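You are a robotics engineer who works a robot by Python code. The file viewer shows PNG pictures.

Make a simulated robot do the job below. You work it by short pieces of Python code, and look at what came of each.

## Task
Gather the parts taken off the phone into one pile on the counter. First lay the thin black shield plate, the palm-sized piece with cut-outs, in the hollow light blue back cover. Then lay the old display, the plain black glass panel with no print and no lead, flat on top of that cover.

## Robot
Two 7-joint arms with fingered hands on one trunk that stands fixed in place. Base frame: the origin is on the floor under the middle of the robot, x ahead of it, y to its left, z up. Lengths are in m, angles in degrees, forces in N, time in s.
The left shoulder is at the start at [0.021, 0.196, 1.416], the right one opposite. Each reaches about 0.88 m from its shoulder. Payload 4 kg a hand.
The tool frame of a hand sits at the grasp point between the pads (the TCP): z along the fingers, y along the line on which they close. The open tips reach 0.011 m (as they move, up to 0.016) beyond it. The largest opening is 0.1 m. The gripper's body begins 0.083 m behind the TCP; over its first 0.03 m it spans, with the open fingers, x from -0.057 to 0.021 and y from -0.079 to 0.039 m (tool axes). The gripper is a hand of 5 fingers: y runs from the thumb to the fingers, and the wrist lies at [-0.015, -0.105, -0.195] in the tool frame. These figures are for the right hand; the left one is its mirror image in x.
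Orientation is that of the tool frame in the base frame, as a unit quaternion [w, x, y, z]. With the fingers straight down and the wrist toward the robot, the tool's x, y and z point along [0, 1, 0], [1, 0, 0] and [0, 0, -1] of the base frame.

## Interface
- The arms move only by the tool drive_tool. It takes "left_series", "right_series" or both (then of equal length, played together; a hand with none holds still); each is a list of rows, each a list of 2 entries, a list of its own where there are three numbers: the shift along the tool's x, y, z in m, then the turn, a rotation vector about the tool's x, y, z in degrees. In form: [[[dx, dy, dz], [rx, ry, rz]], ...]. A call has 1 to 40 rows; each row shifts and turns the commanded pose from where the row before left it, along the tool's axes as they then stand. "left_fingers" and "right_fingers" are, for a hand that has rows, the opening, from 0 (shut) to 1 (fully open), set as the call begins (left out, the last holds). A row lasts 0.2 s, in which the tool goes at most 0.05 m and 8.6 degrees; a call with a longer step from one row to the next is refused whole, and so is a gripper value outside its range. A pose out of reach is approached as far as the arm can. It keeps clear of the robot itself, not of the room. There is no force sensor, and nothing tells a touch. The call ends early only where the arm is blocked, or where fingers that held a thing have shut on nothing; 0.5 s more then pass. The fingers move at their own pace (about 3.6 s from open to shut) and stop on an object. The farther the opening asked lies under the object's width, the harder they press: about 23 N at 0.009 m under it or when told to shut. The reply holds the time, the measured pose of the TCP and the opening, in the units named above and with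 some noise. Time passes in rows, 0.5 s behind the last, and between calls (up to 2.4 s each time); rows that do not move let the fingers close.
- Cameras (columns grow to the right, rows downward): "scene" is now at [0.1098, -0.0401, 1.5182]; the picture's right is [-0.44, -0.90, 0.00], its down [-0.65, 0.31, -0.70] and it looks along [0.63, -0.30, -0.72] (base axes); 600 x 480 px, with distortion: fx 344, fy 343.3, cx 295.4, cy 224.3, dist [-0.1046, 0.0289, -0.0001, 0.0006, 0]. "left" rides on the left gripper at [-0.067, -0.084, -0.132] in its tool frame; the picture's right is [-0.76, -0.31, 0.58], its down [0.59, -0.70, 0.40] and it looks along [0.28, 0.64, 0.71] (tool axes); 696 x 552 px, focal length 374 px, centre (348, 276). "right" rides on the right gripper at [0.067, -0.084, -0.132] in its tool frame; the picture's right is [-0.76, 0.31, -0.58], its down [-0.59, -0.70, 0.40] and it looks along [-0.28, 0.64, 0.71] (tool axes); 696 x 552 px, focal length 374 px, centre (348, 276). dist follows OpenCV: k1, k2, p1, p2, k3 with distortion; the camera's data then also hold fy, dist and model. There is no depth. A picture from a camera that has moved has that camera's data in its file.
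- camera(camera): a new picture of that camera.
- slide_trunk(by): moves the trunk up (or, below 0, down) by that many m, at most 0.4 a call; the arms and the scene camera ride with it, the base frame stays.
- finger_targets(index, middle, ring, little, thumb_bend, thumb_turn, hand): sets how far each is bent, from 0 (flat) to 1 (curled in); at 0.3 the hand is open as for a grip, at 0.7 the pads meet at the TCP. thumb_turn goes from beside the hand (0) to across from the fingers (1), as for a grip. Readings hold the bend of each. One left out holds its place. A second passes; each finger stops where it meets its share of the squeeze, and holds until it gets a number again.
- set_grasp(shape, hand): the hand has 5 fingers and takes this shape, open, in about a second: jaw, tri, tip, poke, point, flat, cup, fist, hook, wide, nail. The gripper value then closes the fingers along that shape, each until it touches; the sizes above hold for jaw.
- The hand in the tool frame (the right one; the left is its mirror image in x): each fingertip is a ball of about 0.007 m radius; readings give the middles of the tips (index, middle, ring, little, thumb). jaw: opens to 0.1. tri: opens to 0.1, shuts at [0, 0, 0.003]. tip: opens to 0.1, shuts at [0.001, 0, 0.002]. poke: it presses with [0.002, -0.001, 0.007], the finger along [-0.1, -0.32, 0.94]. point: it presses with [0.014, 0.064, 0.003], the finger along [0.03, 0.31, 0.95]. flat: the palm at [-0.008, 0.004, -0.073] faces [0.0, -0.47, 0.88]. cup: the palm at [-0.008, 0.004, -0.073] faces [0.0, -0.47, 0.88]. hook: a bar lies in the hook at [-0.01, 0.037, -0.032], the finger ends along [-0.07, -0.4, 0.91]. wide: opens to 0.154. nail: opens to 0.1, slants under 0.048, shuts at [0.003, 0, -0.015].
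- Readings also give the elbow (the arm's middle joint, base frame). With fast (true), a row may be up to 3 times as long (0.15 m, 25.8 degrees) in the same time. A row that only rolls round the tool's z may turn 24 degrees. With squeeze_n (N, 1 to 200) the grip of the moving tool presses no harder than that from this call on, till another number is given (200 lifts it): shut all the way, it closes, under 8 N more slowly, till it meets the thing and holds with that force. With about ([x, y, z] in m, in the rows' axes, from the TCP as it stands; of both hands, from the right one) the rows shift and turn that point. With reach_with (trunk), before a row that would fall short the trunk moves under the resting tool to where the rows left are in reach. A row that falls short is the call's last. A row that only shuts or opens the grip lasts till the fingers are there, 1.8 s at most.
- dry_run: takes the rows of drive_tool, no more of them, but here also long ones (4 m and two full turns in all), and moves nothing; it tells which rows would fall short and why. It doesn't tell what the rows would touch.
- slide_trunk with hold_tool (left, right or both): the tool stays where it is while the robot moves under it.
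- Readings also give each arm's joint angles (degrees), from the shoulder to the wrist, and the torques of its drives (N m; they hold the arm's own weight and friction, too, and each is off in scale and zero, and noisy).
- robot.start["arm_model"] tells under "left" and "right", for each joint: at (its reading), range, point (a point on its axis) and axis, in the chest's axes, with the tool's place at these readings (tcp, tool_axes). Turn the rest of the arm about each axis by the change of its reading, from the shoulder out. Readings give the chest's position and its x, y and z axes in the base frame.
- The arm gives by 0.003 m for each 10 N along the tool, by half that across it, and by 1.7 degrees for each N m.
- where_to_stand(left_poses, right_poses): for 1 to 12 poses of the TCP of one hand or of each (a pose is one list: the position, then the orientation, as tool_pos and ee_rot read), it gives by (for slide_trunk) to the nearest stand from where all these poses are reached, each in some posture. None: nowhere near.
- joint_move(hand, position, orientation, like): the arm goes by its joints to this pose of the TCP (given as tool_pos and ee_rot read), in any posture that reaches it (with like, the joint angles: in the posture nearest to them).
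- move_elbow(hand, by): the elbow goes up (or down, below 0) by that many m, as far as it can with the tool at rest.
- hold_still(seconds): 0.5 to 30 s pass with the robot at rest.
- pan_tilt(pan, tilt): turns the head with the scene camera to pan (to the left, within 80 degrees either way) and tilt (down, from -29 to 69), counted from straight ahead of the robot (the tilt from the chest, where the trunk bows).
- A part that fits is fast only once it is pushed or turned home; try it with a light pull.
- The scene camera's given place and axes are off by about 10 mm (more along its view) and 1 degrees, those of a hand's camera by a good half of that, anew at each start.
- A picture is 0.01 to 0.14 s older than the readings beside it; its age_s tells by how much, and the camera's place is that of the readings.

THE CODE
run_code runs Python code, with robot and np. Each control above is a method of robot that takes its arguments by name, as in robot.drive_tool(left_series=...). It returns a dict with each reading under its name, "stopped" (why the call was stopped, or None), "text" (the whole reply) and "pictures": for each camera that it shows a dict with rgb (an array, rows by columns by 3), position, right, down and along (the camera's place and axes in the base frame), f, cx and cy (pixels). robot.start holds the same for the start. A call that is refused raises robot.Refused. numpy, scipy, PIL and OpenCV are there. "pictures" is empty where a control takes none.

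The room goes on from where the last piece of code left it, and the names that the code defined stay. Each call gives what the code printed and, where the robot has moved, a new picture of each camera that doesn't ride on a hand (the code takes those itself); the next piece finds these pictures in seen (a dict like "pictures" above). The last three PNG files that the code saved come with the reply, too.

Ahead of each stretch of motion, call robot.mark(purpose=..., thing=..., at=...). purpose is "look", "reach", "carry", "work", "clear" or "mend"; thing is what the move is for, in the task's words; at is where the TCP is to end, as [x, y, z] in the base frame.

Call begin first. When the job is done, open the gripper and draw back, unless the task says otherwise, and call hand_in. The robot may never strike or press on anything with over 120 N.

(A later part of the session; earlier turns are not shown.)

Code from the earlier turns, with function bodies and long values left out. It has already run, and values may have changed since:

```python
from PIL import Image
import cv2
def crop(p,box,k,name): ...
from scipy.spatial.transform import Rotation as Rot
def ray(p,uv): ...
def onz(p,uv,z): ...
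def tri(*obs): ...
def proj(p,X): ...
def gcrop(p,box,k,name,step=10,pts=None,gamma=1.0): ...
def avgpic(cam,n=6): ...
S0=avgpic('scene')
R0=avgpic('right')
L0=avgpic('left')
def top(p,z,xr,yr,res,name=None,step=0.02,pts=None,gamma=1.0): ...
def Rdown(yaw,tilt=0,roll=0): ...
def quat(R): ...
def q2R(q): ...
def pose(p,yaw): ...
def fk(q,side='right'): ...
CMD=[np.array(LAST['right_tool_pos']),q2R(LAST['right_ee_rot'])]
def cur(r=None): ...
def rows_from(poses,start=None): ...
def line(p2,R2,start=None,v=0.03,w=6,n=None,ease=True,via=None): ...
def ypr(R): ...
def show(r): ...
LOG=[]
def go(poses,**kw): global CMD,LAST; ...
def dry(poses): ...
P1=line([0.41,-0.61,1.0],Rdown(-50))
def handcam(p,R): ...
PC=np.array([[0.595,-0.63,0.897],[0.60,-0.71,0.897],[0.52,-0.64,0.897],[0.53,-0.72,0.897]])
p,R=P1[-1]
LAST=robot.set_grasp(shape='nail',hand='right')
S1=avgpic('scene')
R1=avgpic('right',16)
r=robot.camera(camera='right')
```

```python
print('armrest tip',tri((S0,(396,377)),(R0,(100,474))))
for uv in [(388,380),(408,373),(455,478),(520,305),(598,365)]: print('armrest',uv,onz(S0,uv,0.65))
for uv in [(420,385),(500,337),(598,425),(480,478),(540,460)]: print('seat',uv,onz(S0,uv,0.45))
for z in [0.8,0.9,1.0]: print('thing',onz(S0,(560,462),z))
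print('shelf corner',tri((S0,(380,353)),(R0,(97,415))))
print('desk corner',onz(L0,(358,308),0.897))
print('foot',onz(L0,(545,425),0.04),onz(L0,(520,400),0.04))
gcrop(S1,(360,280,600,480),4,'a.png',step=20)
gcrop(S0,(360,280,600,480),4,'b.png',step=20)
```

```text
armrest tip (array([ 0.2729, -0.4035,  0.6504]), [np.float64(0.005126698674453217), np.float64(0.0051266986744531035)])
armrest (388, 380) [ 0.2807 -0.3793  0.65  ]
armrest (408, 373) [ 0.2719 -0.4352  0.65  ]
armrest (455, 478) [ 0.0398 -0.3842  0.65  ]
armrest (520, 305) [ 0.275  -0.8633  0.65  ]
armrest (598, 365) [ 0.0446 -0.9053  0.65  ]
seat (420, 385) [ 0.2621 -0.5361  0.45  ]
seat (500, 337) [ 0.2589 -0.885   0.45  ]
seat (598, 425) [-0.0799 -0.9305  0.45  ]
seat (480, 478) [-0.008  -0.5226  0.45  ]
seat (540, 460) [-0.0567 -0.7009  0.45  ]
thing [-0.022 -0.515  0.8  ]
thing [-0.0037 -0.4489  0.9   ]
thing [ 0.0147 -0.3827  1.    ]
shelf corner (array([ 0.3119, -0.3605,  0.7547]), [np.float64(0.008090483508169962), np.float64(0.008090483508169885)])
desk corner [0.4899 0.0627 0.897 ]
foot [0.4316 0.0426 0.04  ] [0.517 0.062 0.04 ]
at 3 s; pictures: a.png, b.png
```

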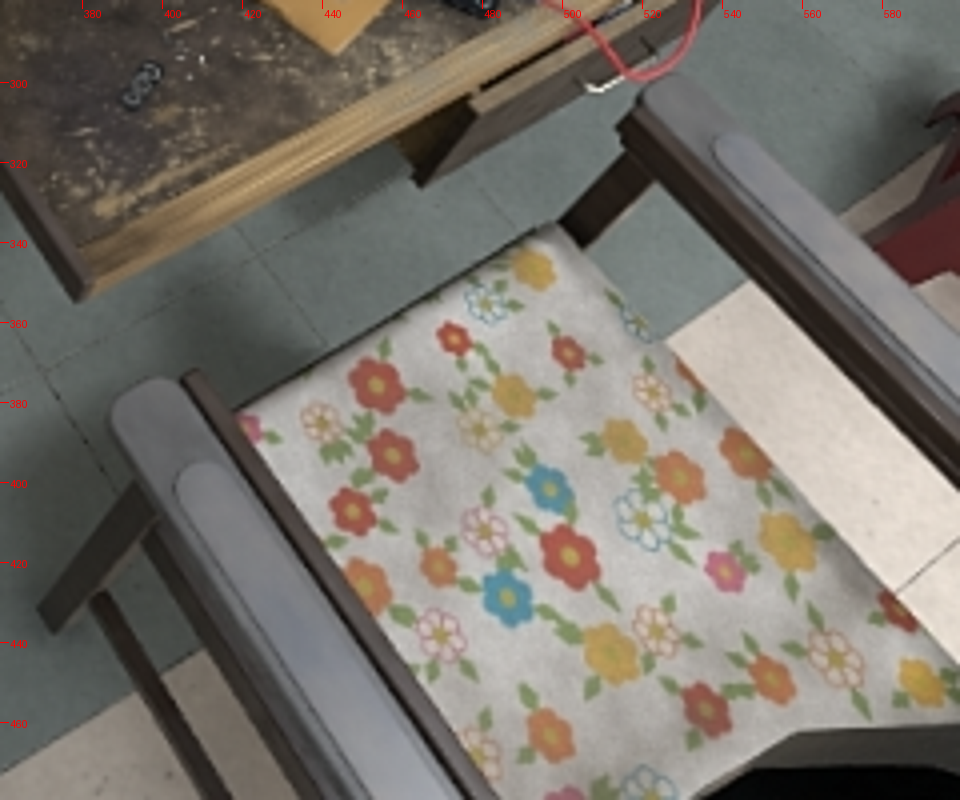

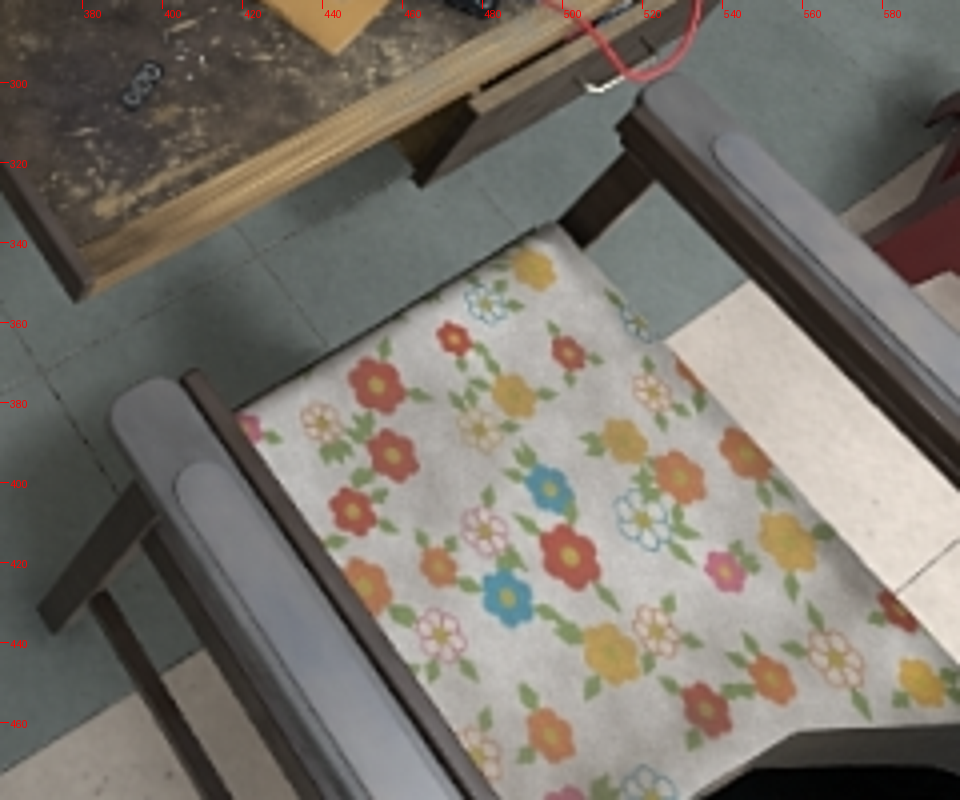

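```python
from scipy.optimize import least_squares
VIEWS={'S1':(S1,'scene'),'R0':(R0,'right'),'R1':(R1,'right'),'L0':(L0,'left')}
CAL={'scene':np.zeros(6),'right':np.zeros(6),'left':np.zeros(6),'z':0.897}
def corr(p,cam,cal=None):
    c=(cal or CAL)[cam];M=np.stack([p['right'],p['down'],p['along']],1)
    q=dict(p);q['position']=np.array(p['position'])+M@c[:3]
    M2=M@Rot.from_rotvec(c[3:]).as_matrix();q['right'],q['down'],q['along']=M2.T
    return q
def V(n,cal=None): return corr(*VIEWS[n],cal)
def onz_many(p,uv,z):
    uv=np.array(uv,float).reshape(-1,2)
    if 'dist' in p:
        K=np.array([[p['f'],0,p['cx']],[0,p['fy'],p['cy']],[0,0,1]])
        xy=cv2.undistortPoints(uv[:,None],K,np.array(p['dist']))[:,0]
    else: xy=(uv-[p['cx'],p['cy']])/p['f']
    d=xy[:,:1]*p['right']+xy[:,1:]*p['down']+p['along'];o=np.array(p['position'])
    return o+d*((z-o[2])/d[:,2:])
def match(a,b,xr=(0.5,0.92),yr=(-0.95,0.05),res=0.001,half=18,search=22,blur=1.2,thr=0.75,excl=None):
    z=CAL['z'];out=[];ims=[];ms=[]
    for n in (a,b):
        im=top(V(n),z,xr,yr,res);g=cv2.cvtColor(im,cv2.COLOR_RGB2GRAY).astype(np.float32)
        med=cv2.medianBlur(im,2*int(0.005/res)+1).astype(int)
        m=((med[...,0]>med[...,2]+6)&(med[...,0]>95)&(abs(med[...,0]-med[...,1])<22)).astype(np.uint8)
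        xs=np.arange(xr[1],xr[0],-res); ys=np.arange(yr[1],yr[0],-res);XX,YY=np.meshgrid(xs,ys,indexing='ij')
        dep=(np.stack([XX,YY,XX*0+z],-1)-V(n)['position'])@V(n)['along'];m[dep<0.03]=0
        m=cv2.erode(m,np.ones((2*half+5,2*half+5),np.uint8))
        g=np.log(g+20);ims.append(cv2.GaussianBlur(g,(0,0),blur)-cv2.GaussianBlur(g,(0,0),blur*4));ms.append(m)
    m=ms[0]&ms[1]
    pts=cv2.goodFeaturesToTrack(ims[0],300,0.01,half*0.7,mask=m,blockSize=7)
    if pts is None: return np.zeros((0,4))
    H,W=m.shape
    for c,r in pts[:,0].astype(int):
        if r-half<0 or c-half<0 or r+half>=H or c+half>=W: continue
        r0=max(0,r-half-search);c0=max(0,c-half-search)
        cc=cv2.matchTemplate(ims[1][r0:r+half+search+1,c0:c+half+search+1],ims[0][r-half:r+half+1,c-half:c+half+1],cv2.TM_CCOEFF_NORMED)
        _,mx,_,(j,i)=cv2.minMaxLoc(cc)
        if mx<thr or i in(0,cc.shape[0]-1) or j in(0,cc.shape[1]-1): continue
        di=0.5*(cc[i-1,j]-cc[i+1,j])/(cc[i-1,j]-2*cc[i,j]+cc[i+1,j]);dj=0.5*(cc[i,j-1]-cc[i,j+1])/(cc[i,j-1]-2*cc[i,j]+cc[i,j+1])
        r2=r0+i+di+half;c2=c0+j+dj+half
        out.append(np.r_[proj(V(a),[xr[1]-r*res,yr[1]-c*res,z])[0],proj(V(b),[xr[1]-r2*res,yr[1]-c2*res,z])[0]])
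    return np.array(out).reshape(-1,4)
M={}
for a,b in [('S1','R0'),('S1','R1'),('R0','R1'),('S1','L0'),('R0','L0')]:
    M[a,b]=match(a,b,search=28);print(a,b,len(M[a,b]))
EXTRA=[]
def unpack(x): return {'scene':x[:6],'right':x[6:12],'left':x[12:18],'z':x[18]}
def resid(x,split=False):
    cal=unpack(x);rs={}
    for (a,b),m in M.items():
        if len(m)==0: continue
        d=onz_many(V(a,cal),m[:,:2],cal['z'])-onz_many(V(b,cal),m[:,2:],cal['z'])
        sc=np.linalg.norm(onz_many(V(a,cal),m[:,:2],cal['z'])-V(a,cal)['position'],axis=1)+np.linalg.norm(onz_many(V(b,cal),m[:,2:],cal['z'])-V(b,cal)['position'],axis=1)
        e=(d[:,:2]/(sc[:,None]*0.0007)).ravel(); rs[a,b]=np.sign(e)*np.sqrt(np.log1p(e*e))
    rs['prior']=np.r_[x[:3]/[.007,.007,.012],x[3:6]/0.012,x[6:9]/0.004,x[9:12]/0.007,x[12:15]/0.004,x[15:18]/0.007]
    for i,f in enumerate(EXTRA): rs['x%d'%i]=f(cal)
    return rs if split else np.concatenate(list(rs.values()))
def solve():
    global CAL
    s=least_squares(resid,np.r_[CAL['scene'],CAL['right'],CAL['left'],CAL['z']],x_scale=0.005)
    CAL=unpack(s.x);print(CAL);print('sd',np.sqrt(np.diag(np.linalg.inv(s.jac.T@s.jac))))
    print({k:round(float(np.median(abs(v))),2) for k,v in resid(s.x,True).items()})
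solve()
for a,b in list(M):
    M[a,b]=match(a,b,search=6);print(a,b,len(M[a,b]))
solve()
```

```text
S1 R0 92
S1 R1 74
R0 R1 0
S1 L0 63
R0 L0 22
{'scene': array([ 0.0024,  0.0006, -0.0081, -0.0068, -0.0012, -0.0061]), 'right': array([ 0.0016,  0.0003,  0.0096,  0.0065,  0.0081, -0.0061]), 'left': array([-0.0037, -0.0054, -0.0019,  0.0035,  0.0027, -0.0088]), 'z': np.float64(0.8992101505278419)}
sd [0.0031 0.0027 0.003  0.0022 0.0028 0.003  0.002  0.0017 0.0022 0.0024
 0.0022 0.0029 0.0027 0.0024 0.0025 0.0032 0.0027 0.003  0.0033]
{('S1', 'R0'): 0.18, ('S1', 'R1'): 0.24, ('S1', 'L0'): 0.11, ('R0', 'L0'): 0.14, 'prior': 0.54}
S1 R0 56
S1 R1 81
R0 R1 0
S1 L0 69
R0 L0 23
{'scene': array([ 0.0026,  0.0002, -0.008 , -0.0077, -0.0011, -0.0063]), 'right': array([ 0.0018,  0.0007,  0.0099,  0.0064,  0.0073, -0.0063]), 'left': array([-0.0038, -0.0054, -0.0019,  0.0031,  0.0036, -0.0087]), 'z': np.float64(0.8987832068876217)}
sd [0.0031 0.0027 0.003  0.0022 0.0028 0.003  0.002  0.0017 0.0022 0.0024
 0.0023 0.0029 0.0027 0.0024 0.0025 0.003  0.0026 0.003  0.0033]
{('S1', 'R0'): 0.12, ('S1', 'R1'): 0.16, ('S1', 'L0'): 0.08, ('R0', 'L0'): 0.04, 'prior': 0.58}
at 3 s; pictures: none, as the robot has not moved
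```

```python
robot.mark(purpose='reach',thing='thin black shield plate',at=[0.56,-0.655,0.90])
LAST=robot.slide_trunk(by=-0.4,hold_tool='right'); print(LAST['text'])
```

```text
time_s: 9.8
left_tool_pos: [0.3126, -0.0162, 0.704]
left_ee_rot: [-0.02, 0.707, 0.707, -0.021]
left_finger_gap: 0.0999
left_shape: jaw
left_bend: [0.3, 0.3, 0.3, 0.3, 0.3, 0.98]
left_fingertips: [[-0.0062, 0.0552, -0.0001], [0.0116, 0.057, 0.0033], [0.028, 0.0579, -0.0001], [0.0432, 0.0533, -0.0211], [-0.0001, -0.0585, 0.003]]
left_joint angles: [6.9, -2.4, -52.8, 143.8, -34.6, -115.2, 28.9]
left_joint torques: [3.15, -4.27, -0.5, 6.13, -0.13, 0.78, 0.08]
left_elbow: [0.0712, 0.1563, 0.6699]
right_tool_pos: [0.4091, -0.611, 1.0015]
right_ee_rot: [-0.001, 0.94, 0.342, -0.001]
right_finger_gap: 0.0893
right_shape: nail
right_bend: [0.34, 0.91, 0.94, 0.96, 0.35, 0.98]
right_fingertips: [[0.0, 0.051, 0.0012], [-0.0097, -0.0118, -0.0319], [-0.0238, -0.0167, -0.0408], [-0.0333, -0.0163, -0.0486], [-0.0001, -0.0529, 0.0033]]
right_joint angles: [42.8, 121.9, -26.9, 102.0, 89.7, -67.6, 51.9]
right_joint torques: [4.14, 14.81, 6.59, -3.11, -0.63, 0.5, 0.26]
right_elbow: [0.0157, -0.4935, 1.173]
trunk travel left (down, up): [-0.213, 0.534]
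chest position: [0.0597, 0.0001, 1.0156]
chest axes: [[0.9795, 0.0, -0.2015], [0.0, 1.0, 0.0001], [0.2015, -0.0001, 0.9795]]
head pan, tilt: [-25.9, 45.8]
at 10 s; pictures: scene
```

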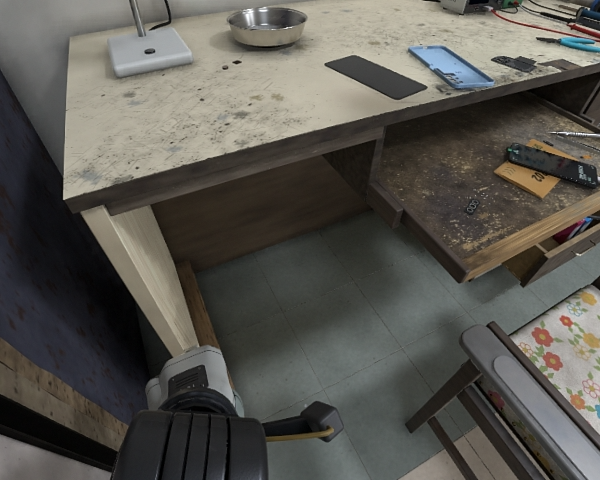

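```python
S2=avgpic('scene',8);VIEWS['S2']=(S2,'scene')
robot.mark(purpose='look',thing='shield plate, back cover and old display',at=[0.409,-0.611,1.001])
LAST=robot.pan_tilt(pan=-50,tilt=16)
S3=avgpic('scene',10);VIEWS['S3']=(S3,'scene')
print({k:v for k,v in S3.items() if k!='rgb'})
for a,b in [('S1','S2'),('S1','S3'),('R1','S3'),('R0','S3'),('S2','S3'),('L0','S2')]:
    M[a,b]=match(a,b,search=20,blur=1.6);print(a,b,len(M[a,b]))
solve()
gcrop(S3,(190,170,410,260),6,'a.png')
```

```text
{'position': array([ 0.1678, -0.0827,  1.1649]), 'right': array([-0.7652, -0.6438,  0.0001]), 'down': array([-0.1779,  0.2113, -0.9611]), 'along': array([ 0.6188, -0.7354, -0.2762]), 'f': 344.0, 'cx': 295.4, 'cy': 224.3, 'fy': 343.3, 'dist': array([-0.1046,  0.0289, -0.0001,  0.0006,  0.    ]), 'model': 'radial', 'age_s': 0.077}
S1 S2 155
S1 S3 125
R1 S3 45
R0 S3 115
S2 S3 93
L0 S2 61
{'scene': array([ 0.0044, -0.0058, -0.007 , -0.0117,  0.001 , -0.0023]), 'right': array([ 0.0044, -0.0001,  0.0112,  0.0019,  0.0084, -0.0032]), 'left': array([-0.0035, -0.0102, -0.0023,  0.0033,  0.0059, -0.0039]), 'z': np.float64(0.8999063510340863)}
sd [0.0003 0.0004 0.0002 0.0002 0.0002 0.0002 0.0006 0.0005 0.0003 0.0007
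 0.0009 0.0007 0.0009 0.0007 0.0005 0.0013 0.0015 0.0008 0.0004]
{('S1', 'R0'): 0.16, ('S1', 'R1'): 0.19, ('S1', 'L0'): 0.12, ('R0', 'L0'): 0.13, ('S1', 'S2'): 0.18, ('S1', 'S3'): 0.2, ('R1', 'S3'): 0.53, ('R0', 'S3'): 0.22, ('S2', 'S3'): 0.18, ('L0', 'S2'): 0.13, 'prior': 0.6}
at 11 s; pictures: scene, a.png
```

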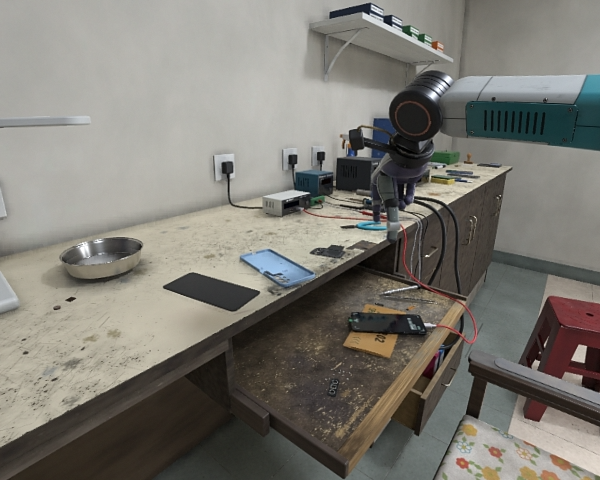

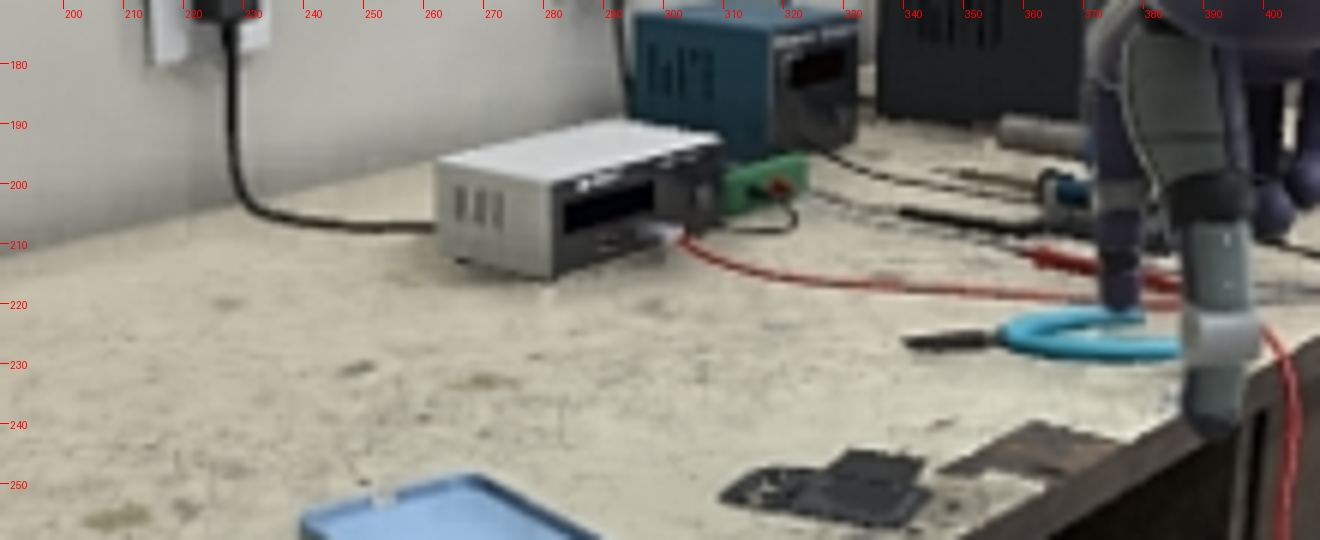

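```python
def tipsb(r=None):
    r=r or LAST;p,R=cur(r);T=np.array(r['right_fingertips']);return p+T@R.T
R2=avgpic('right',8);VIEWS['R2']=(R2,'right')
print(proj(V('S3'),tipsb()[[0,4]]),proj(V('R2'),tipsb()[[0,4]]),proj(R2,tipsb()[[0,4]]))
top(V('R1'),0.902,(0.50,0.62),(-0.72,-0.58),0.00015,'a.png',step=0.01);
top(V('S1'),0.902,(0.50,0.62),(-0.72,-0.58),0.00015,'b.png',step=0.01);
gcrop(S3,(155,225,365,320),6,'c.png')
```

```text
[[376.213  218.6249]
 [390.7746 237.6086]] [[368.6187 271.9442]
 [280.9226 491.5103]] [[378.5723 271.1697]
 [302.1725 472.3764]]
at 11 s; pictures: a.png, b.png, c.png
```

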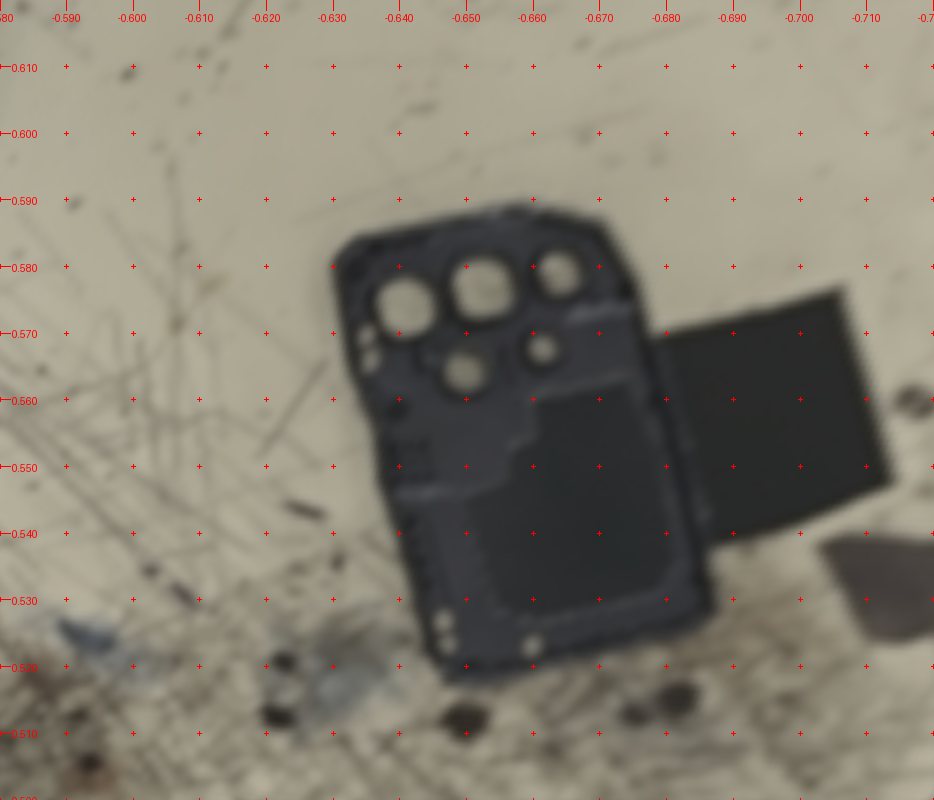

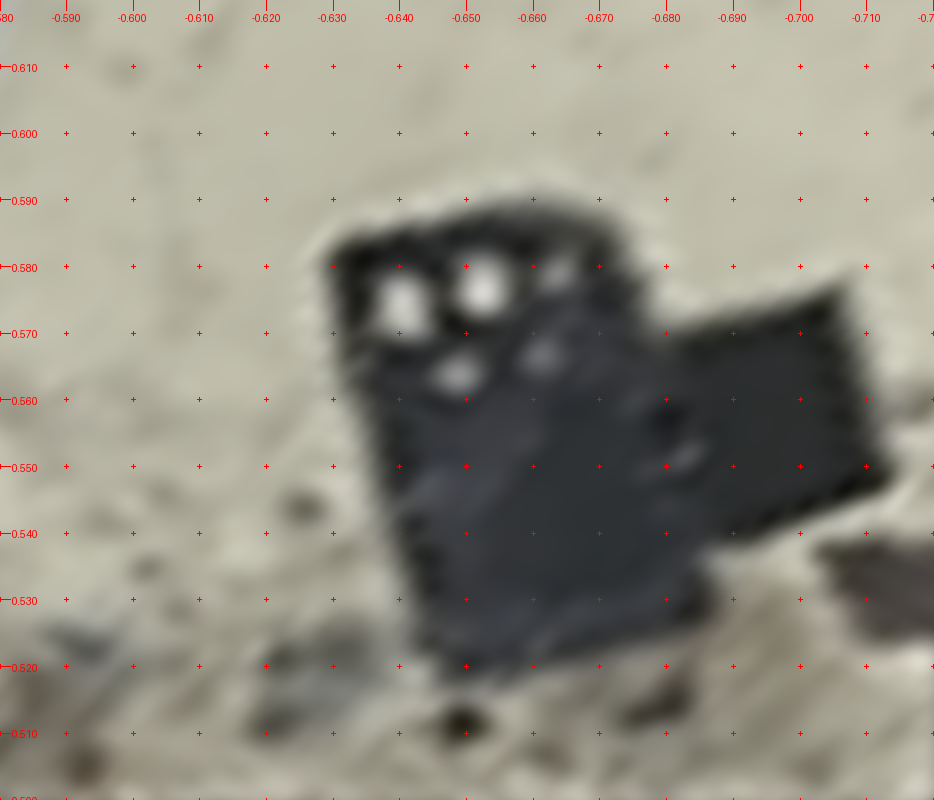

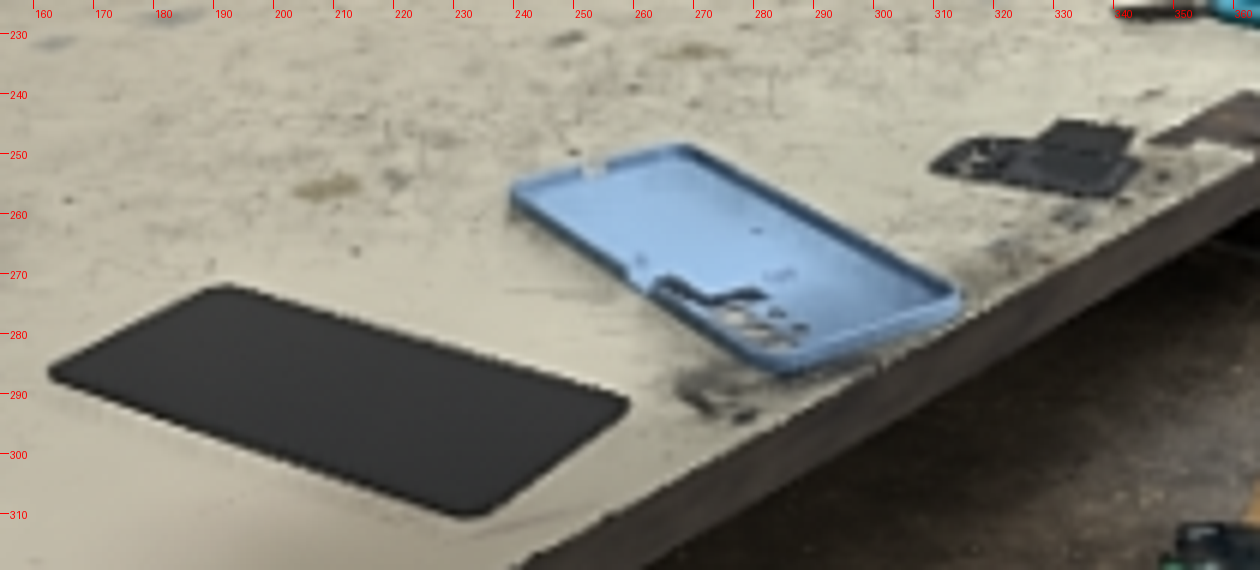

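```python
YP=-76.6
PH=line([0.554,-0.659,0.925],Rdown(YP),v=0.022,via=[0.53,-0.65,0.99])
t=robot.dry_run(right_series=rows_from(PH+line([0.554,-0.659,0.89],Rdown(YP),start=PH[-1])+[(np.array([0.554,-0.659,0.94]),Rdown(YP)),(np.array([0.6,-0.535,0.94]),Rdown(-13)),(np.array([0.6,-0.535,0.895]),Rdown(-13))]))['text'];print(t)
if t.startswith('every'):
    robot.mark(purpose='reach',thing='thin black shield plate',at=[0.554,-0.659,0.895])
    go(PH,right_fingers=0.52)
    R3=avgpic('right',10);VIEWS['R3']=(R3,'right');S4=avgpic('scene',8);VIEWS['S4']=(S4,'scene')
    print(proj(V('R3'),tipsb()[[0,4]]))
    Image.fromarray(R3['rgb']).save('r.png')
    gcrop(R3,(220,270,420,520),4,'b.png',gamma=0.6,pts=proj(V('R3'),tipsb()[[0,4]]))
    gcrop(S4,(280,190,380,270),10,'a.png',pts=proj(V('S4'),tipsb()[[0,4]]))
```

```text
every row is in reach
right fingertips at the last pose, as now bent (base frame): [[0.648, -0.548, 0.895], [0.585, -0.542, 0.928], [0.577, -0.556, 0.937], [0.575, -0.565, 0.945], [0.547, -0.524, 0.893]]
t 13.4 stopped None pos [ 0.5527 -0.6614  0.9255] yaw/z (np.float64(-76.56042322684455), array([-0.0025,  0.0037, -1.    ])) gap 0.0518
 tips tool [ 0.0017  0.0333 -0.0105] [ 0.0005 -0.0347 -0.0121]  base [ 0.5621 -0.6934  0.9359] [ 0.5452 -0.6276  0.9377]
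 q [-20.0, 125.0, 9.5, 69.2, 91.3, -65.7, 76.3] tq [11.39, 14.85, 5.11, -4.55, -0.75, 0.3, 0.18] elbow [0.2133, -0.4708, 1.1691] bend [0.56, 0.91, 0.94, 0.96, 0.38, 1.0]
 chest [0.0596, -0.0, 1.0156] [0.9795, 0.0, -0.2014]  cmd [ 0.554 -0.659  0.925]
[[367.0706 282.512 ]
 [318.4288 426.3965]]
at 13 s; pictures: scene, r.png, b.png, a.png
```

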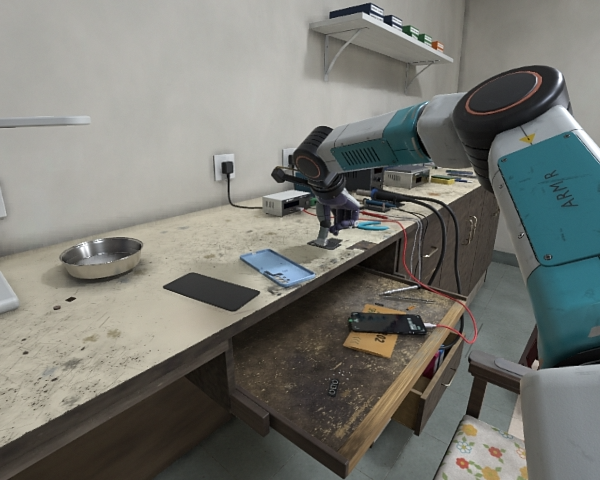

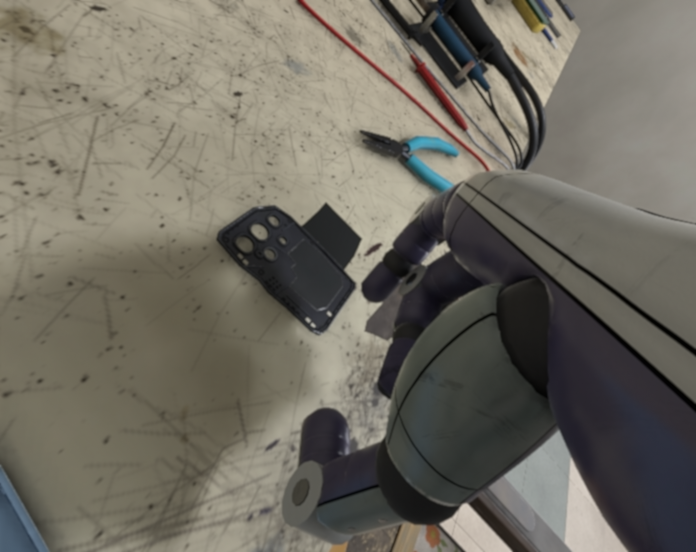

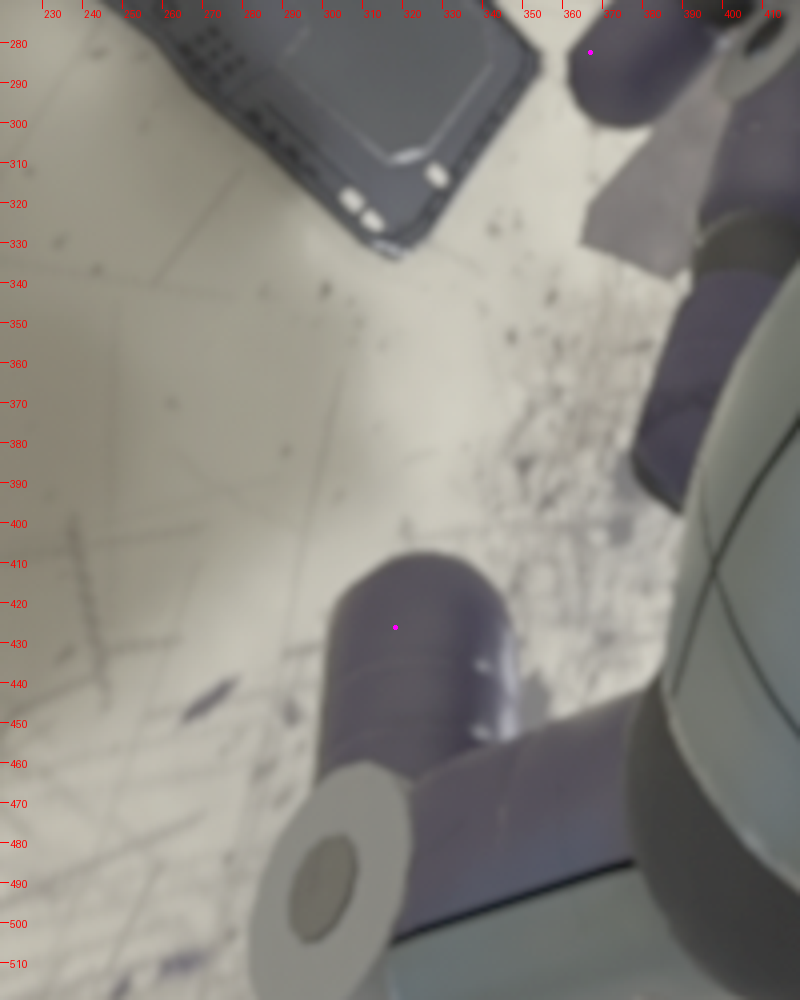

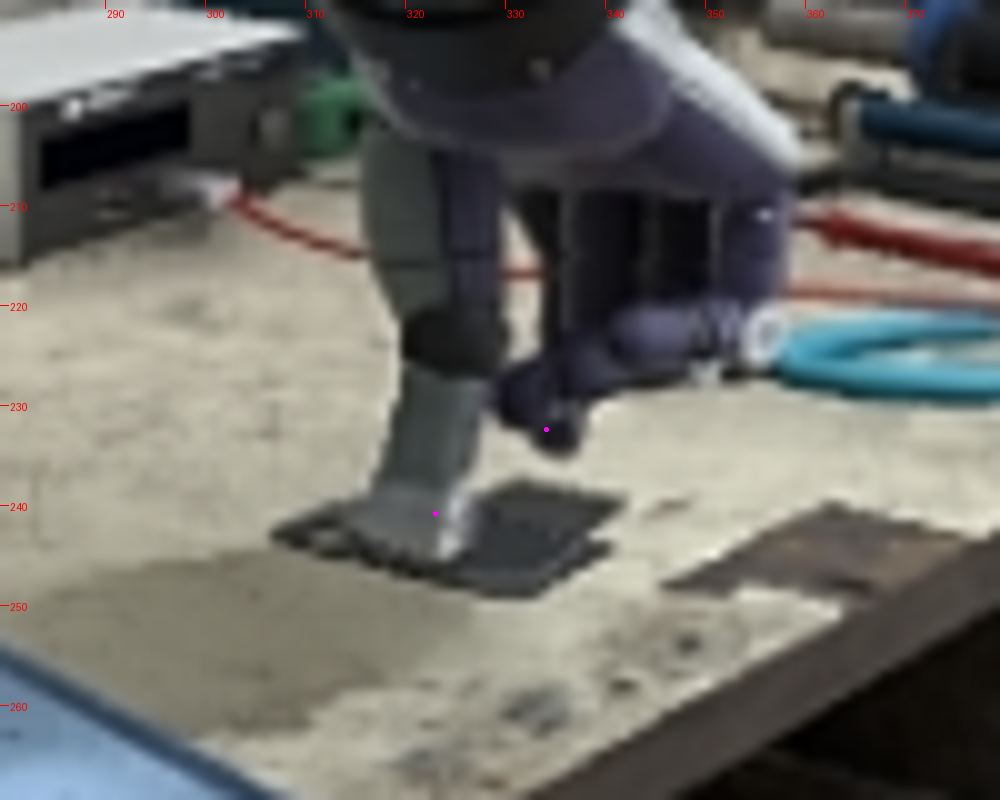

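```python
top(V('R3'),0.900,(0.48,0.66),(-0.80,-0.56),0.00025,'a.png',step=0.02);
top(V('S4'),0.900,(0.48,0.66),(-0.80,-0.56),0.00025,'b.png',step=0.02);
top(V('R2'),0.900,(0.48,0.66),(-0.80,-0.56),0.00025,'c.png',step=0.02);
print(LAST['text'])
for p,R in PH: print(p)
```

```text
time_s: 13.4
left_tool_pos: [0.3125, -0.0161, 0.7036]
left_ee_rot: [-0.02, 0.707, 0.707, -0.021]
left_finger_gap: 0.0999
left_shape: jaw
left_bend: [0.3, 0.3, 0.3, 0.3, 0.3, 0.98]
left_fingertips: [[-0.0062, 0.0552, -0.0001], [0.0116, 0.057, 0.0033], [0.028, 0.0579, -0.0001], [0.0432, 0.0533, -0.0211], [-0.0001, -0.0585, 0.003]]
left_joint angles: [6.9, -2.4, -52.8, 143.8, -34.6, -115.1, 29.0]
left_joint torques: [3.9, -4.93, -0.66, 6.32, -0.17, 0.73, 0.04]
left_elbow: [0.0687, 0.1593, 0.6676]
right_tool_pos: [0.5527, -0.6614, 0.9255]
right_ee_rot: [-0.002, 0.993, 0.117, -0.001]
right_finger_gap: 0.0518
right_shape: nail
right_bend: [0.56, 0.91, 0.94, 0.96, 0.38, 1.0]
right_fingertips: [[0.0017, 0.0333, -0.0105], [-0.0097, -0.0118, -0.0319], [-0.0236, -0.0167, -0.0406], [-0.0341, -0.0152, -0.049], [0.0005, -0.0347, -0.0121]]
right_joint angles: [-20.0, 125.0, 9.5, 69.2, 91.3, -65.7, 76.3]
right_joint torques: [11.39, 14.85, 5.11, -4.55, -0.75, 0.3, 0.18]
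right_elbow: [0.2133, -0.4708, 1.1691]
right joints allow a turn about the tool's z of: [50.0, -100.0]
trunk travel left (down, up): [-0.213, 0.534]
chest position: [0.0596, -0.0, 1.0156]
chest axes: [[0.9795, 0.0, -0.2014], [0.0, 1.0, 0.0002], [0.2014, -0.0002, 0.9795]]
head pan, tilt: [-49.9, 16.0]
[ 0.4252 -0.6151  0.9985]
[ 0.4469 -0.6223  0.9952]
[ 0.4713 -0.6305  0.9896]
[ 0.4951 -0.6386  0.9814]
[ 0.5159 -0.6456  0.9706]
[ 0.5321 -0.6512  0.958 ]
[ 0.5435 -0.6552  0.9449]
[ 0.5505 -0.6577  0.9332]
[ 0.554 -0.659  0.925]
at 13 s; pictures: a.png, b.png, c.png
```

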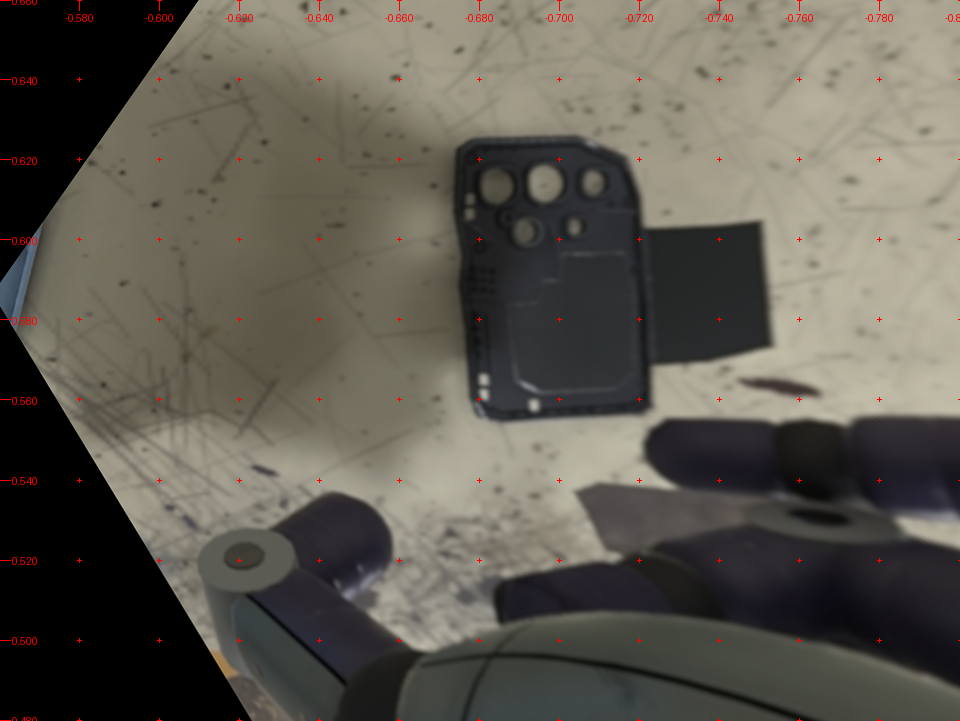

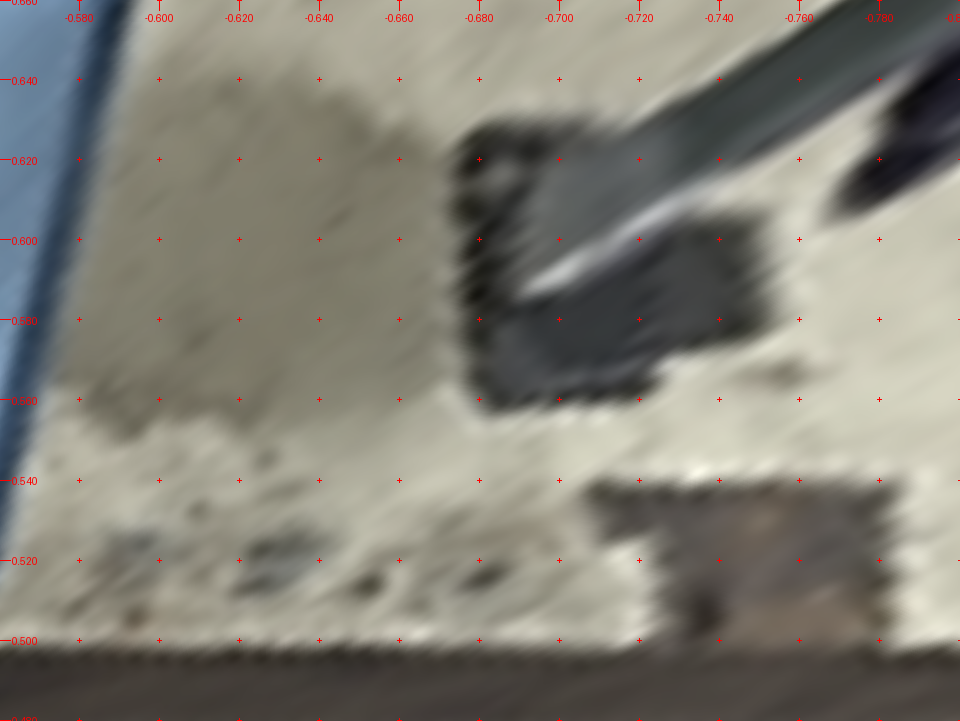

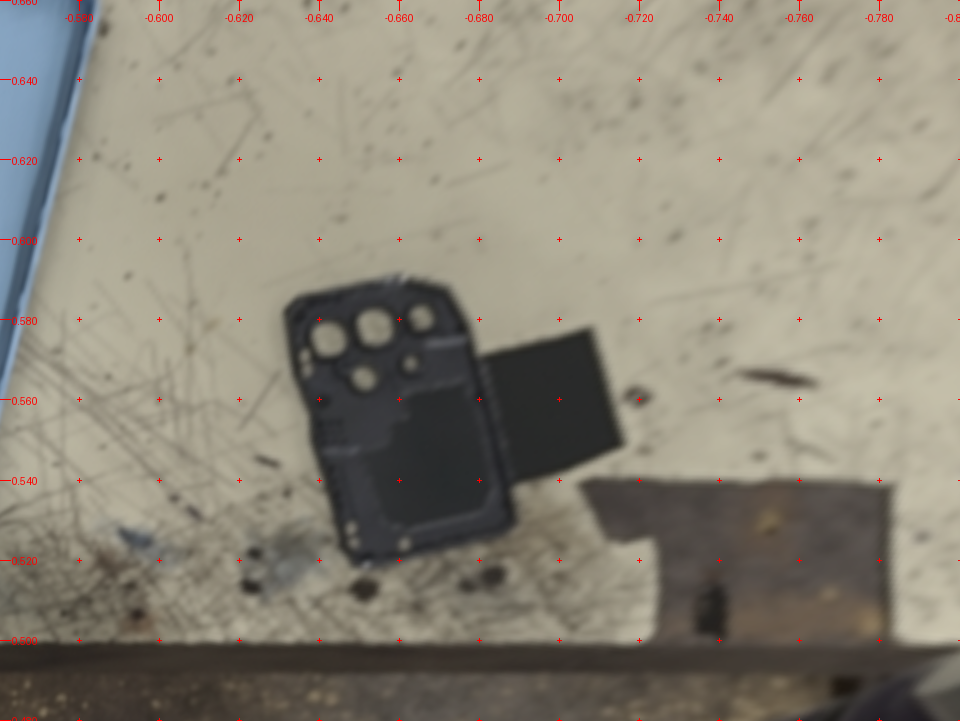

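```python
p0=np.array(robot.start['right_tool_pos']);R0_=q2R(robot.start['right_ee_rot'])
MT=R0_.T@(R0['position']-p0);MR=R0_.T@np.stack([R0['right'],R0['down'],R0['along']],1);print(MT,MR.T)
def tool_from_cam(p):
    Mx=np.stack([p['right'],p['down'],p['along']],1);R=Rot.from_matrix(Mx@MR.T).as_matrix();return np.array(p['position'])-R@MT,R
for q in (R1,R2,R3):
    p,R=tool_from_cam(q);print(p,ypr(R))
R4=avgpic('right',12);VIEWS['R4']=(R4,'right');S5=avgpic('scene',10);VIEWS['S5']=(S5,'scene')
p,R=tool_from_cam(R4);print(p,ypr(R))
print(proj(V('R4'),p+np.array(LAST['right_fingertips'])[[0,4]]@R.T))
for a,b in [('R1','R4'),('R2','R4')]:
    M[a,b]=match(a,b,xr=(0.5,0.85),yr=(-0.95,-0.55),res=0.0005,search=12,blur=1.6);print(a,b,len(M[a,b]))
for a,b in [('S1','R4'),('S1','R2')]:
    M[a,b]=match(a,b,search=6,blur=1.6);print(a,b,len(M[a,b]))
solve()
print(proj(V('R4'),p+np.array(LAST['right_fingertips'])[[0,4]]@R.T))
top(V('R4'),0.9015,(0.53,0.65),(-0.78,-0.64),0.00015,'a.png',step=0.01,gamma=0.7);
d=np.abs(S5['rgb'].astype(int)-S3['rgb']).max(2);Image.fromarray(np.clip(d*4,0,255).astype(np.uint8)).save('b.png')
gcrop(R4,(205,190,375,345),6,'c.png',gamma=0.6)
```

```text
[ 0.0684 -0.084  -0.1322] [[-0.7578  0.3063 -0.5762]
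 [-0.5872 -0.7052  0.3974]
 [-0.2846  0.6395  0.7141]]
[ 0.4082 -0.6107  0.9997] (np.float64(-49.93622251144939), array([-0.0023,  0.0007, -1.    ]))
[ 0.4079 -0.6109  1.0002] (np.float64(-49.87167663729974), array([-0.0018, -0.001 , -1.    ]))
[ 0.5499 -0.6603  0.9263] (np.float64(-76.48299994091182), array([-0.001 , -0.0006, -1.    ]))
[ 0.5499 -0.6603  0.9263] (np.float64(-76.48299994091181), array([-0.001 , -0.0006, -1.    ]))
[[371.2808 287.7598]
 [323.4157 435.0739]]
R1 R4 270
R2 R4 264
S1 R4 46
S1 R2 84
{'scene': array([ 0.0034, -0.0062, -0.0074, -0.0121,  0.0007, -0.0025]), 'right': array([ 0.0003, -0.0009,  0.0128,  0.004 ,  0.0129,  0.0004]), 'left': array([-0.0045, -0.0104, -0.0023,  0.0024,  0.0055, -0.0037]), 'z': np.float64(0.9003680380492747)}
sd [0.0002 0.0004 0.0001 0.0002 0.0002 0.0001 0.0002 0.0003 0.0003 0.0003
 0.0004 0.0003 0.0008 0.0007 0.0005 0.0013 0.0015 0.0008 0.0004]
{('S1', 'R0'): 0.27, ('S1', 'R1'): 0.26, ('S1', 'L0'): 0.17, ('R0', 'L0'): 0.24, ('S1', 'S2'): 0.24, ('S1', 'S3'): 0.26, ('R1', 'S3'): 0.67, ('R0', 'S3'): 0.25, ('S2', 'S3'): 0.18, ('L0', 'S2'): 0.14, ('R1', 'R4'): 0.43, ('R2', 'R4'): 0.37, ('S1', 'R4'): 0.45, ('S1', 'R2'): 0.28, 'prior': 0.57}
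[[379.0349 290.1187]
 [334.5282 440.1625]]
at 13 s; pictures: a.png, b.png, c.png
```

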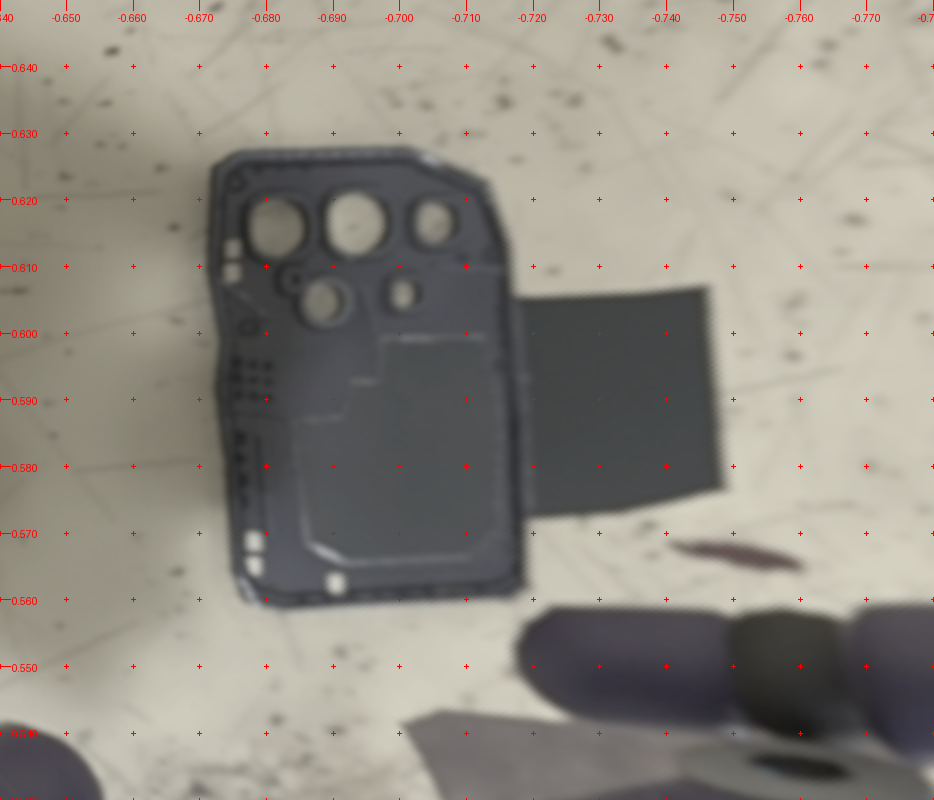

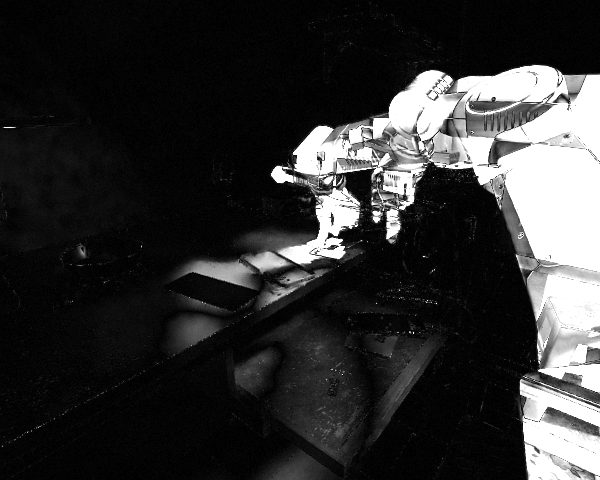

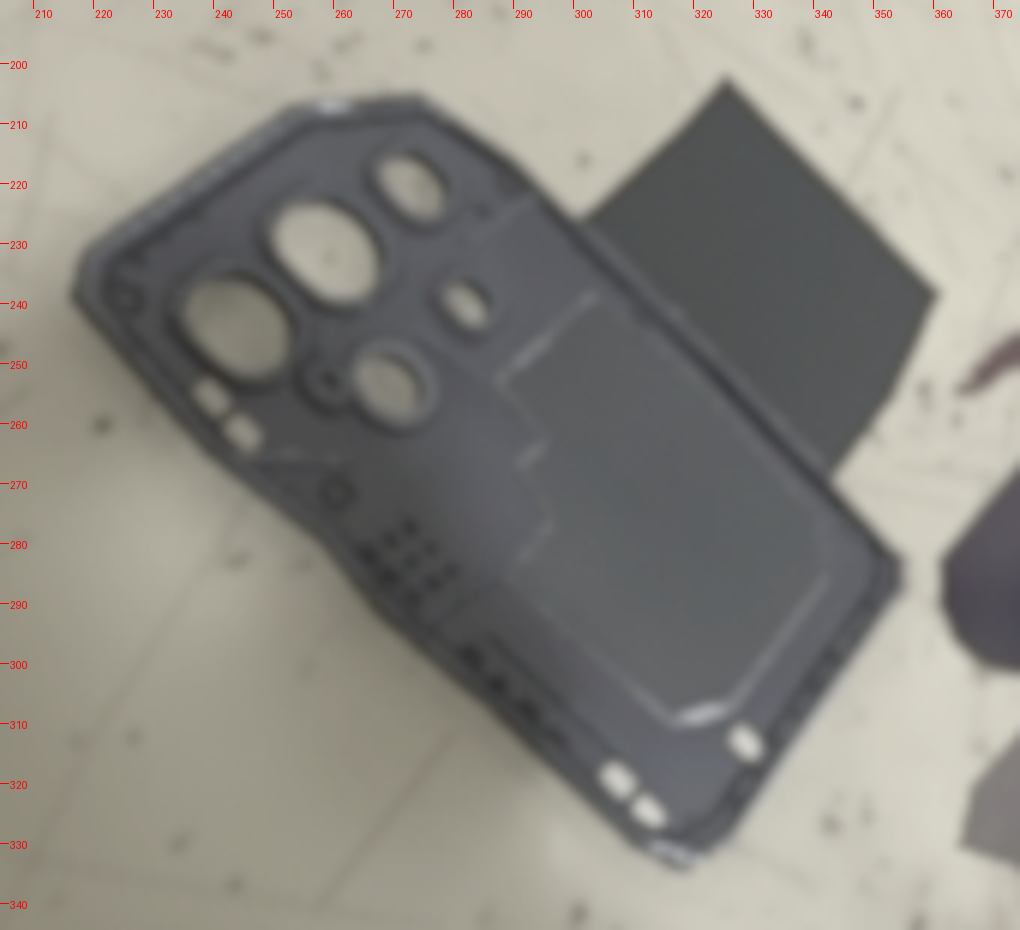

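```python
MT=np.array([0.067,-0.084,-0.132])
TOOLCAM=dict(position=MT,right=MR[:,0],down=MR[:,1],along=MR[:,2],f=374.4,cx=348.,cy=276.)
TIPOBS=[([0.0017,0.0333,-0.0105],(374.5,287.5),2),([0.0005,-0.0347,-0.0121],(324.5,430),3),([0.0,0.051,0.0012],(369.5,271),2)]
EXTRA=[lambda cal:np.concatenate([(proj(corr(TOOLCAM,'right',cal),np.array(t))[0]-uv)/s for t,uv,s in TIPOBS])]
PV={}
def V(n,cal=None):
    cal=cal or CAL;q=corr(*VIEWS[n],cal);c=cal.get('pv',{}).get(n)
    if c is not None:
        q['position']=q['position']+c[:3];Rr=Rot.from_rotvec(c[3:]).as_matrix()
        for k in('right','down','along'): q[k]=Rr@q[k]
    return q
def unpack(x): return {'scene':x[:6],'right':x[6:12],'left':x[12:18],'z':x[18],'pv':{n:x[19+6*i:25+6*i] for i,n in enumerate(USED)}}
def resid(x,split=False):
    cal=unpack(x);rs={};vs={n:V(n,cal) for n in USED}
    for (a,b),m in M.items():
        if len(m)==0: continue
        A=onz_many(vs[a],m[:,:2],cal['z']);B=onz_many(vs[b],m[:,2:],cal['z'])
        sc=np.linalg.norm(A-vs[a]['position'],axis=1)+np.linalg.norm(B-vs[b]['position'],axis=1)
        e=((A-B)[:,:2]/(sc[:,None]*0.0005)).ravel(); rs[a,b]=np.sign(e)*np.sqrt(np.log1p(e*e))
    rs['prior']=np.r_[x[:3]/[.007,.007,.012],x[3:6]/0.012,x[6:9]/[.005,.005,.009],x[9:12]/0.007,x[12:15]/0.006,x[15:18]/0.007]
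    rs['pv']=np.concatenate([np.r_[c[:3]/0.0008,c[3:]/0.002]*(2 if n[0]=='S' else 1) for n,c in cal['pv'].items()])
    for i,f in enumerate(EXTRA): rs['x%d'%i]=f(cal)
    return rs if split else np.concatenate(list(rs.values()))
def solve():
    global CAL,USED
    USED=sorted({n for k,m in M.items() if len(m) for n in k})
    x0=np.r_[CAL['scene'],CAL['right'],CAL['left'],CAL['z'],np.concatenate([CAL.get('pv',{}).get(n,np.zeros(6)) for n in USED])]
    s=least_squares(resid,x0,x_scale=0.005)
    CAL=unpack(s.x);print({k:v for k,v in CAL.items() if k!='pv'});print('sd',np.sqrt(np.diag(np.linalg.inv(s.jac.T@s.jac)))[:19])
    for n,c in CAL['pv'].items(): print(' ',n,c)
    print({k:round(float(np.median(abs(v))),2) for k,v in resid(s.x,True).items()})
solve()
print(EXTRA[0](CAL))
top(V('R4'),CAL['z']+0.0015,(0.53,0.65),(-0.78,-0.64),0.00015,'a.png',step=0.01,gamma=0.7);
dry([(np.array([0.592,-0.697,0.91]),Rdown(-87.3)),(np.array([0.592,-0.697,0.885]),Rdown(-87.3)),(np.array([0.592,-0.697,0.94]),Rdown(-87.3))])
```

```text
{'scene': array([ 0.0033, -0.0057, -0.0081, -0.0115,  0.0001, -0.0023]), 'right': array([ 0.0031, -0.0001,  0.0104,  0.0037,  0.0063, -0.0039]), 'left': array([-0.0049, -0.0094, -0.0029,  0.0023,  0.0046, -0.0036]), 'z': np.float64(0.9007196255393797)}
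sd [0.0011 0.0009 0.0009 0.0007 0.0013 0.0011 0.0005 0.0006 0.001  0.0014
 0.0012 0.0016 0.0016 0.0012 0.0011 0.0023 0.0023 0.0023 0.001 ]
  L0 [ 0.0001 -0.      0.0002 -0.0005 -0.     -0.    ]
  R0 [ 0.0005 -0.0005  0.0001  0.0005 -0.0019 -0.0009]
  R1 [-0.0004 -0.      0.0006 -0.0002  0.0002  0.0002]
  R2 [-0.0004  0.0002  0.0003 -0.0011 -0.0002  0.0004]
  R4 [ 0.0008 -0.0006 -0.0006  0.0016  0.0008  0.0005]
  S1 [ 0.0002 -0.0002 -0.0004 -0.      0.0001  0.0002]
  S2 [-0.0001  0.0002 -0.0001  0.0001 -0.0002  0.0004]
  S3 [-0.0003  0.0002  0.0004  0.0002 -0.0001 -0.0005]
{('S1', 'R0'): 0.15, ('S1', 'R1'): 0.23, ('S1', 'L0'): 0.12, ('R0', 'L0'): 0.08, ('S1', 'S2'): 0.19, ('S1', 'S3'): 0.28, ('R1', 'S3'): 0.56, ('R0', 'S3'): 0.23, ('S2', 'S3'): 0.27, ('L0', 'S2'): 0.13, ('R1', 'R4'): 0.21, ('R2', 'R4'): 0.2, ('S1', 'R4'): 0.43, ('S1', 'R2'): 0.31, 'prior': 0.59, 'pv': 0.26, 'x0': 0.53}
[-0.9507 -0.6283  0.1379  0.8427  0.1132  0.4249]
every row is in reach
right fingertips at the last pose, as now bent (base frame): [[0.593, -0.731, 0.952], [0.581, -0.687, 0.973], [0.566, -0.682, 0.982], [0.555, -0.685, 0.99], [0.589, -0.664, 0.953]]
at 13 s; pictures: scene, a.png
```

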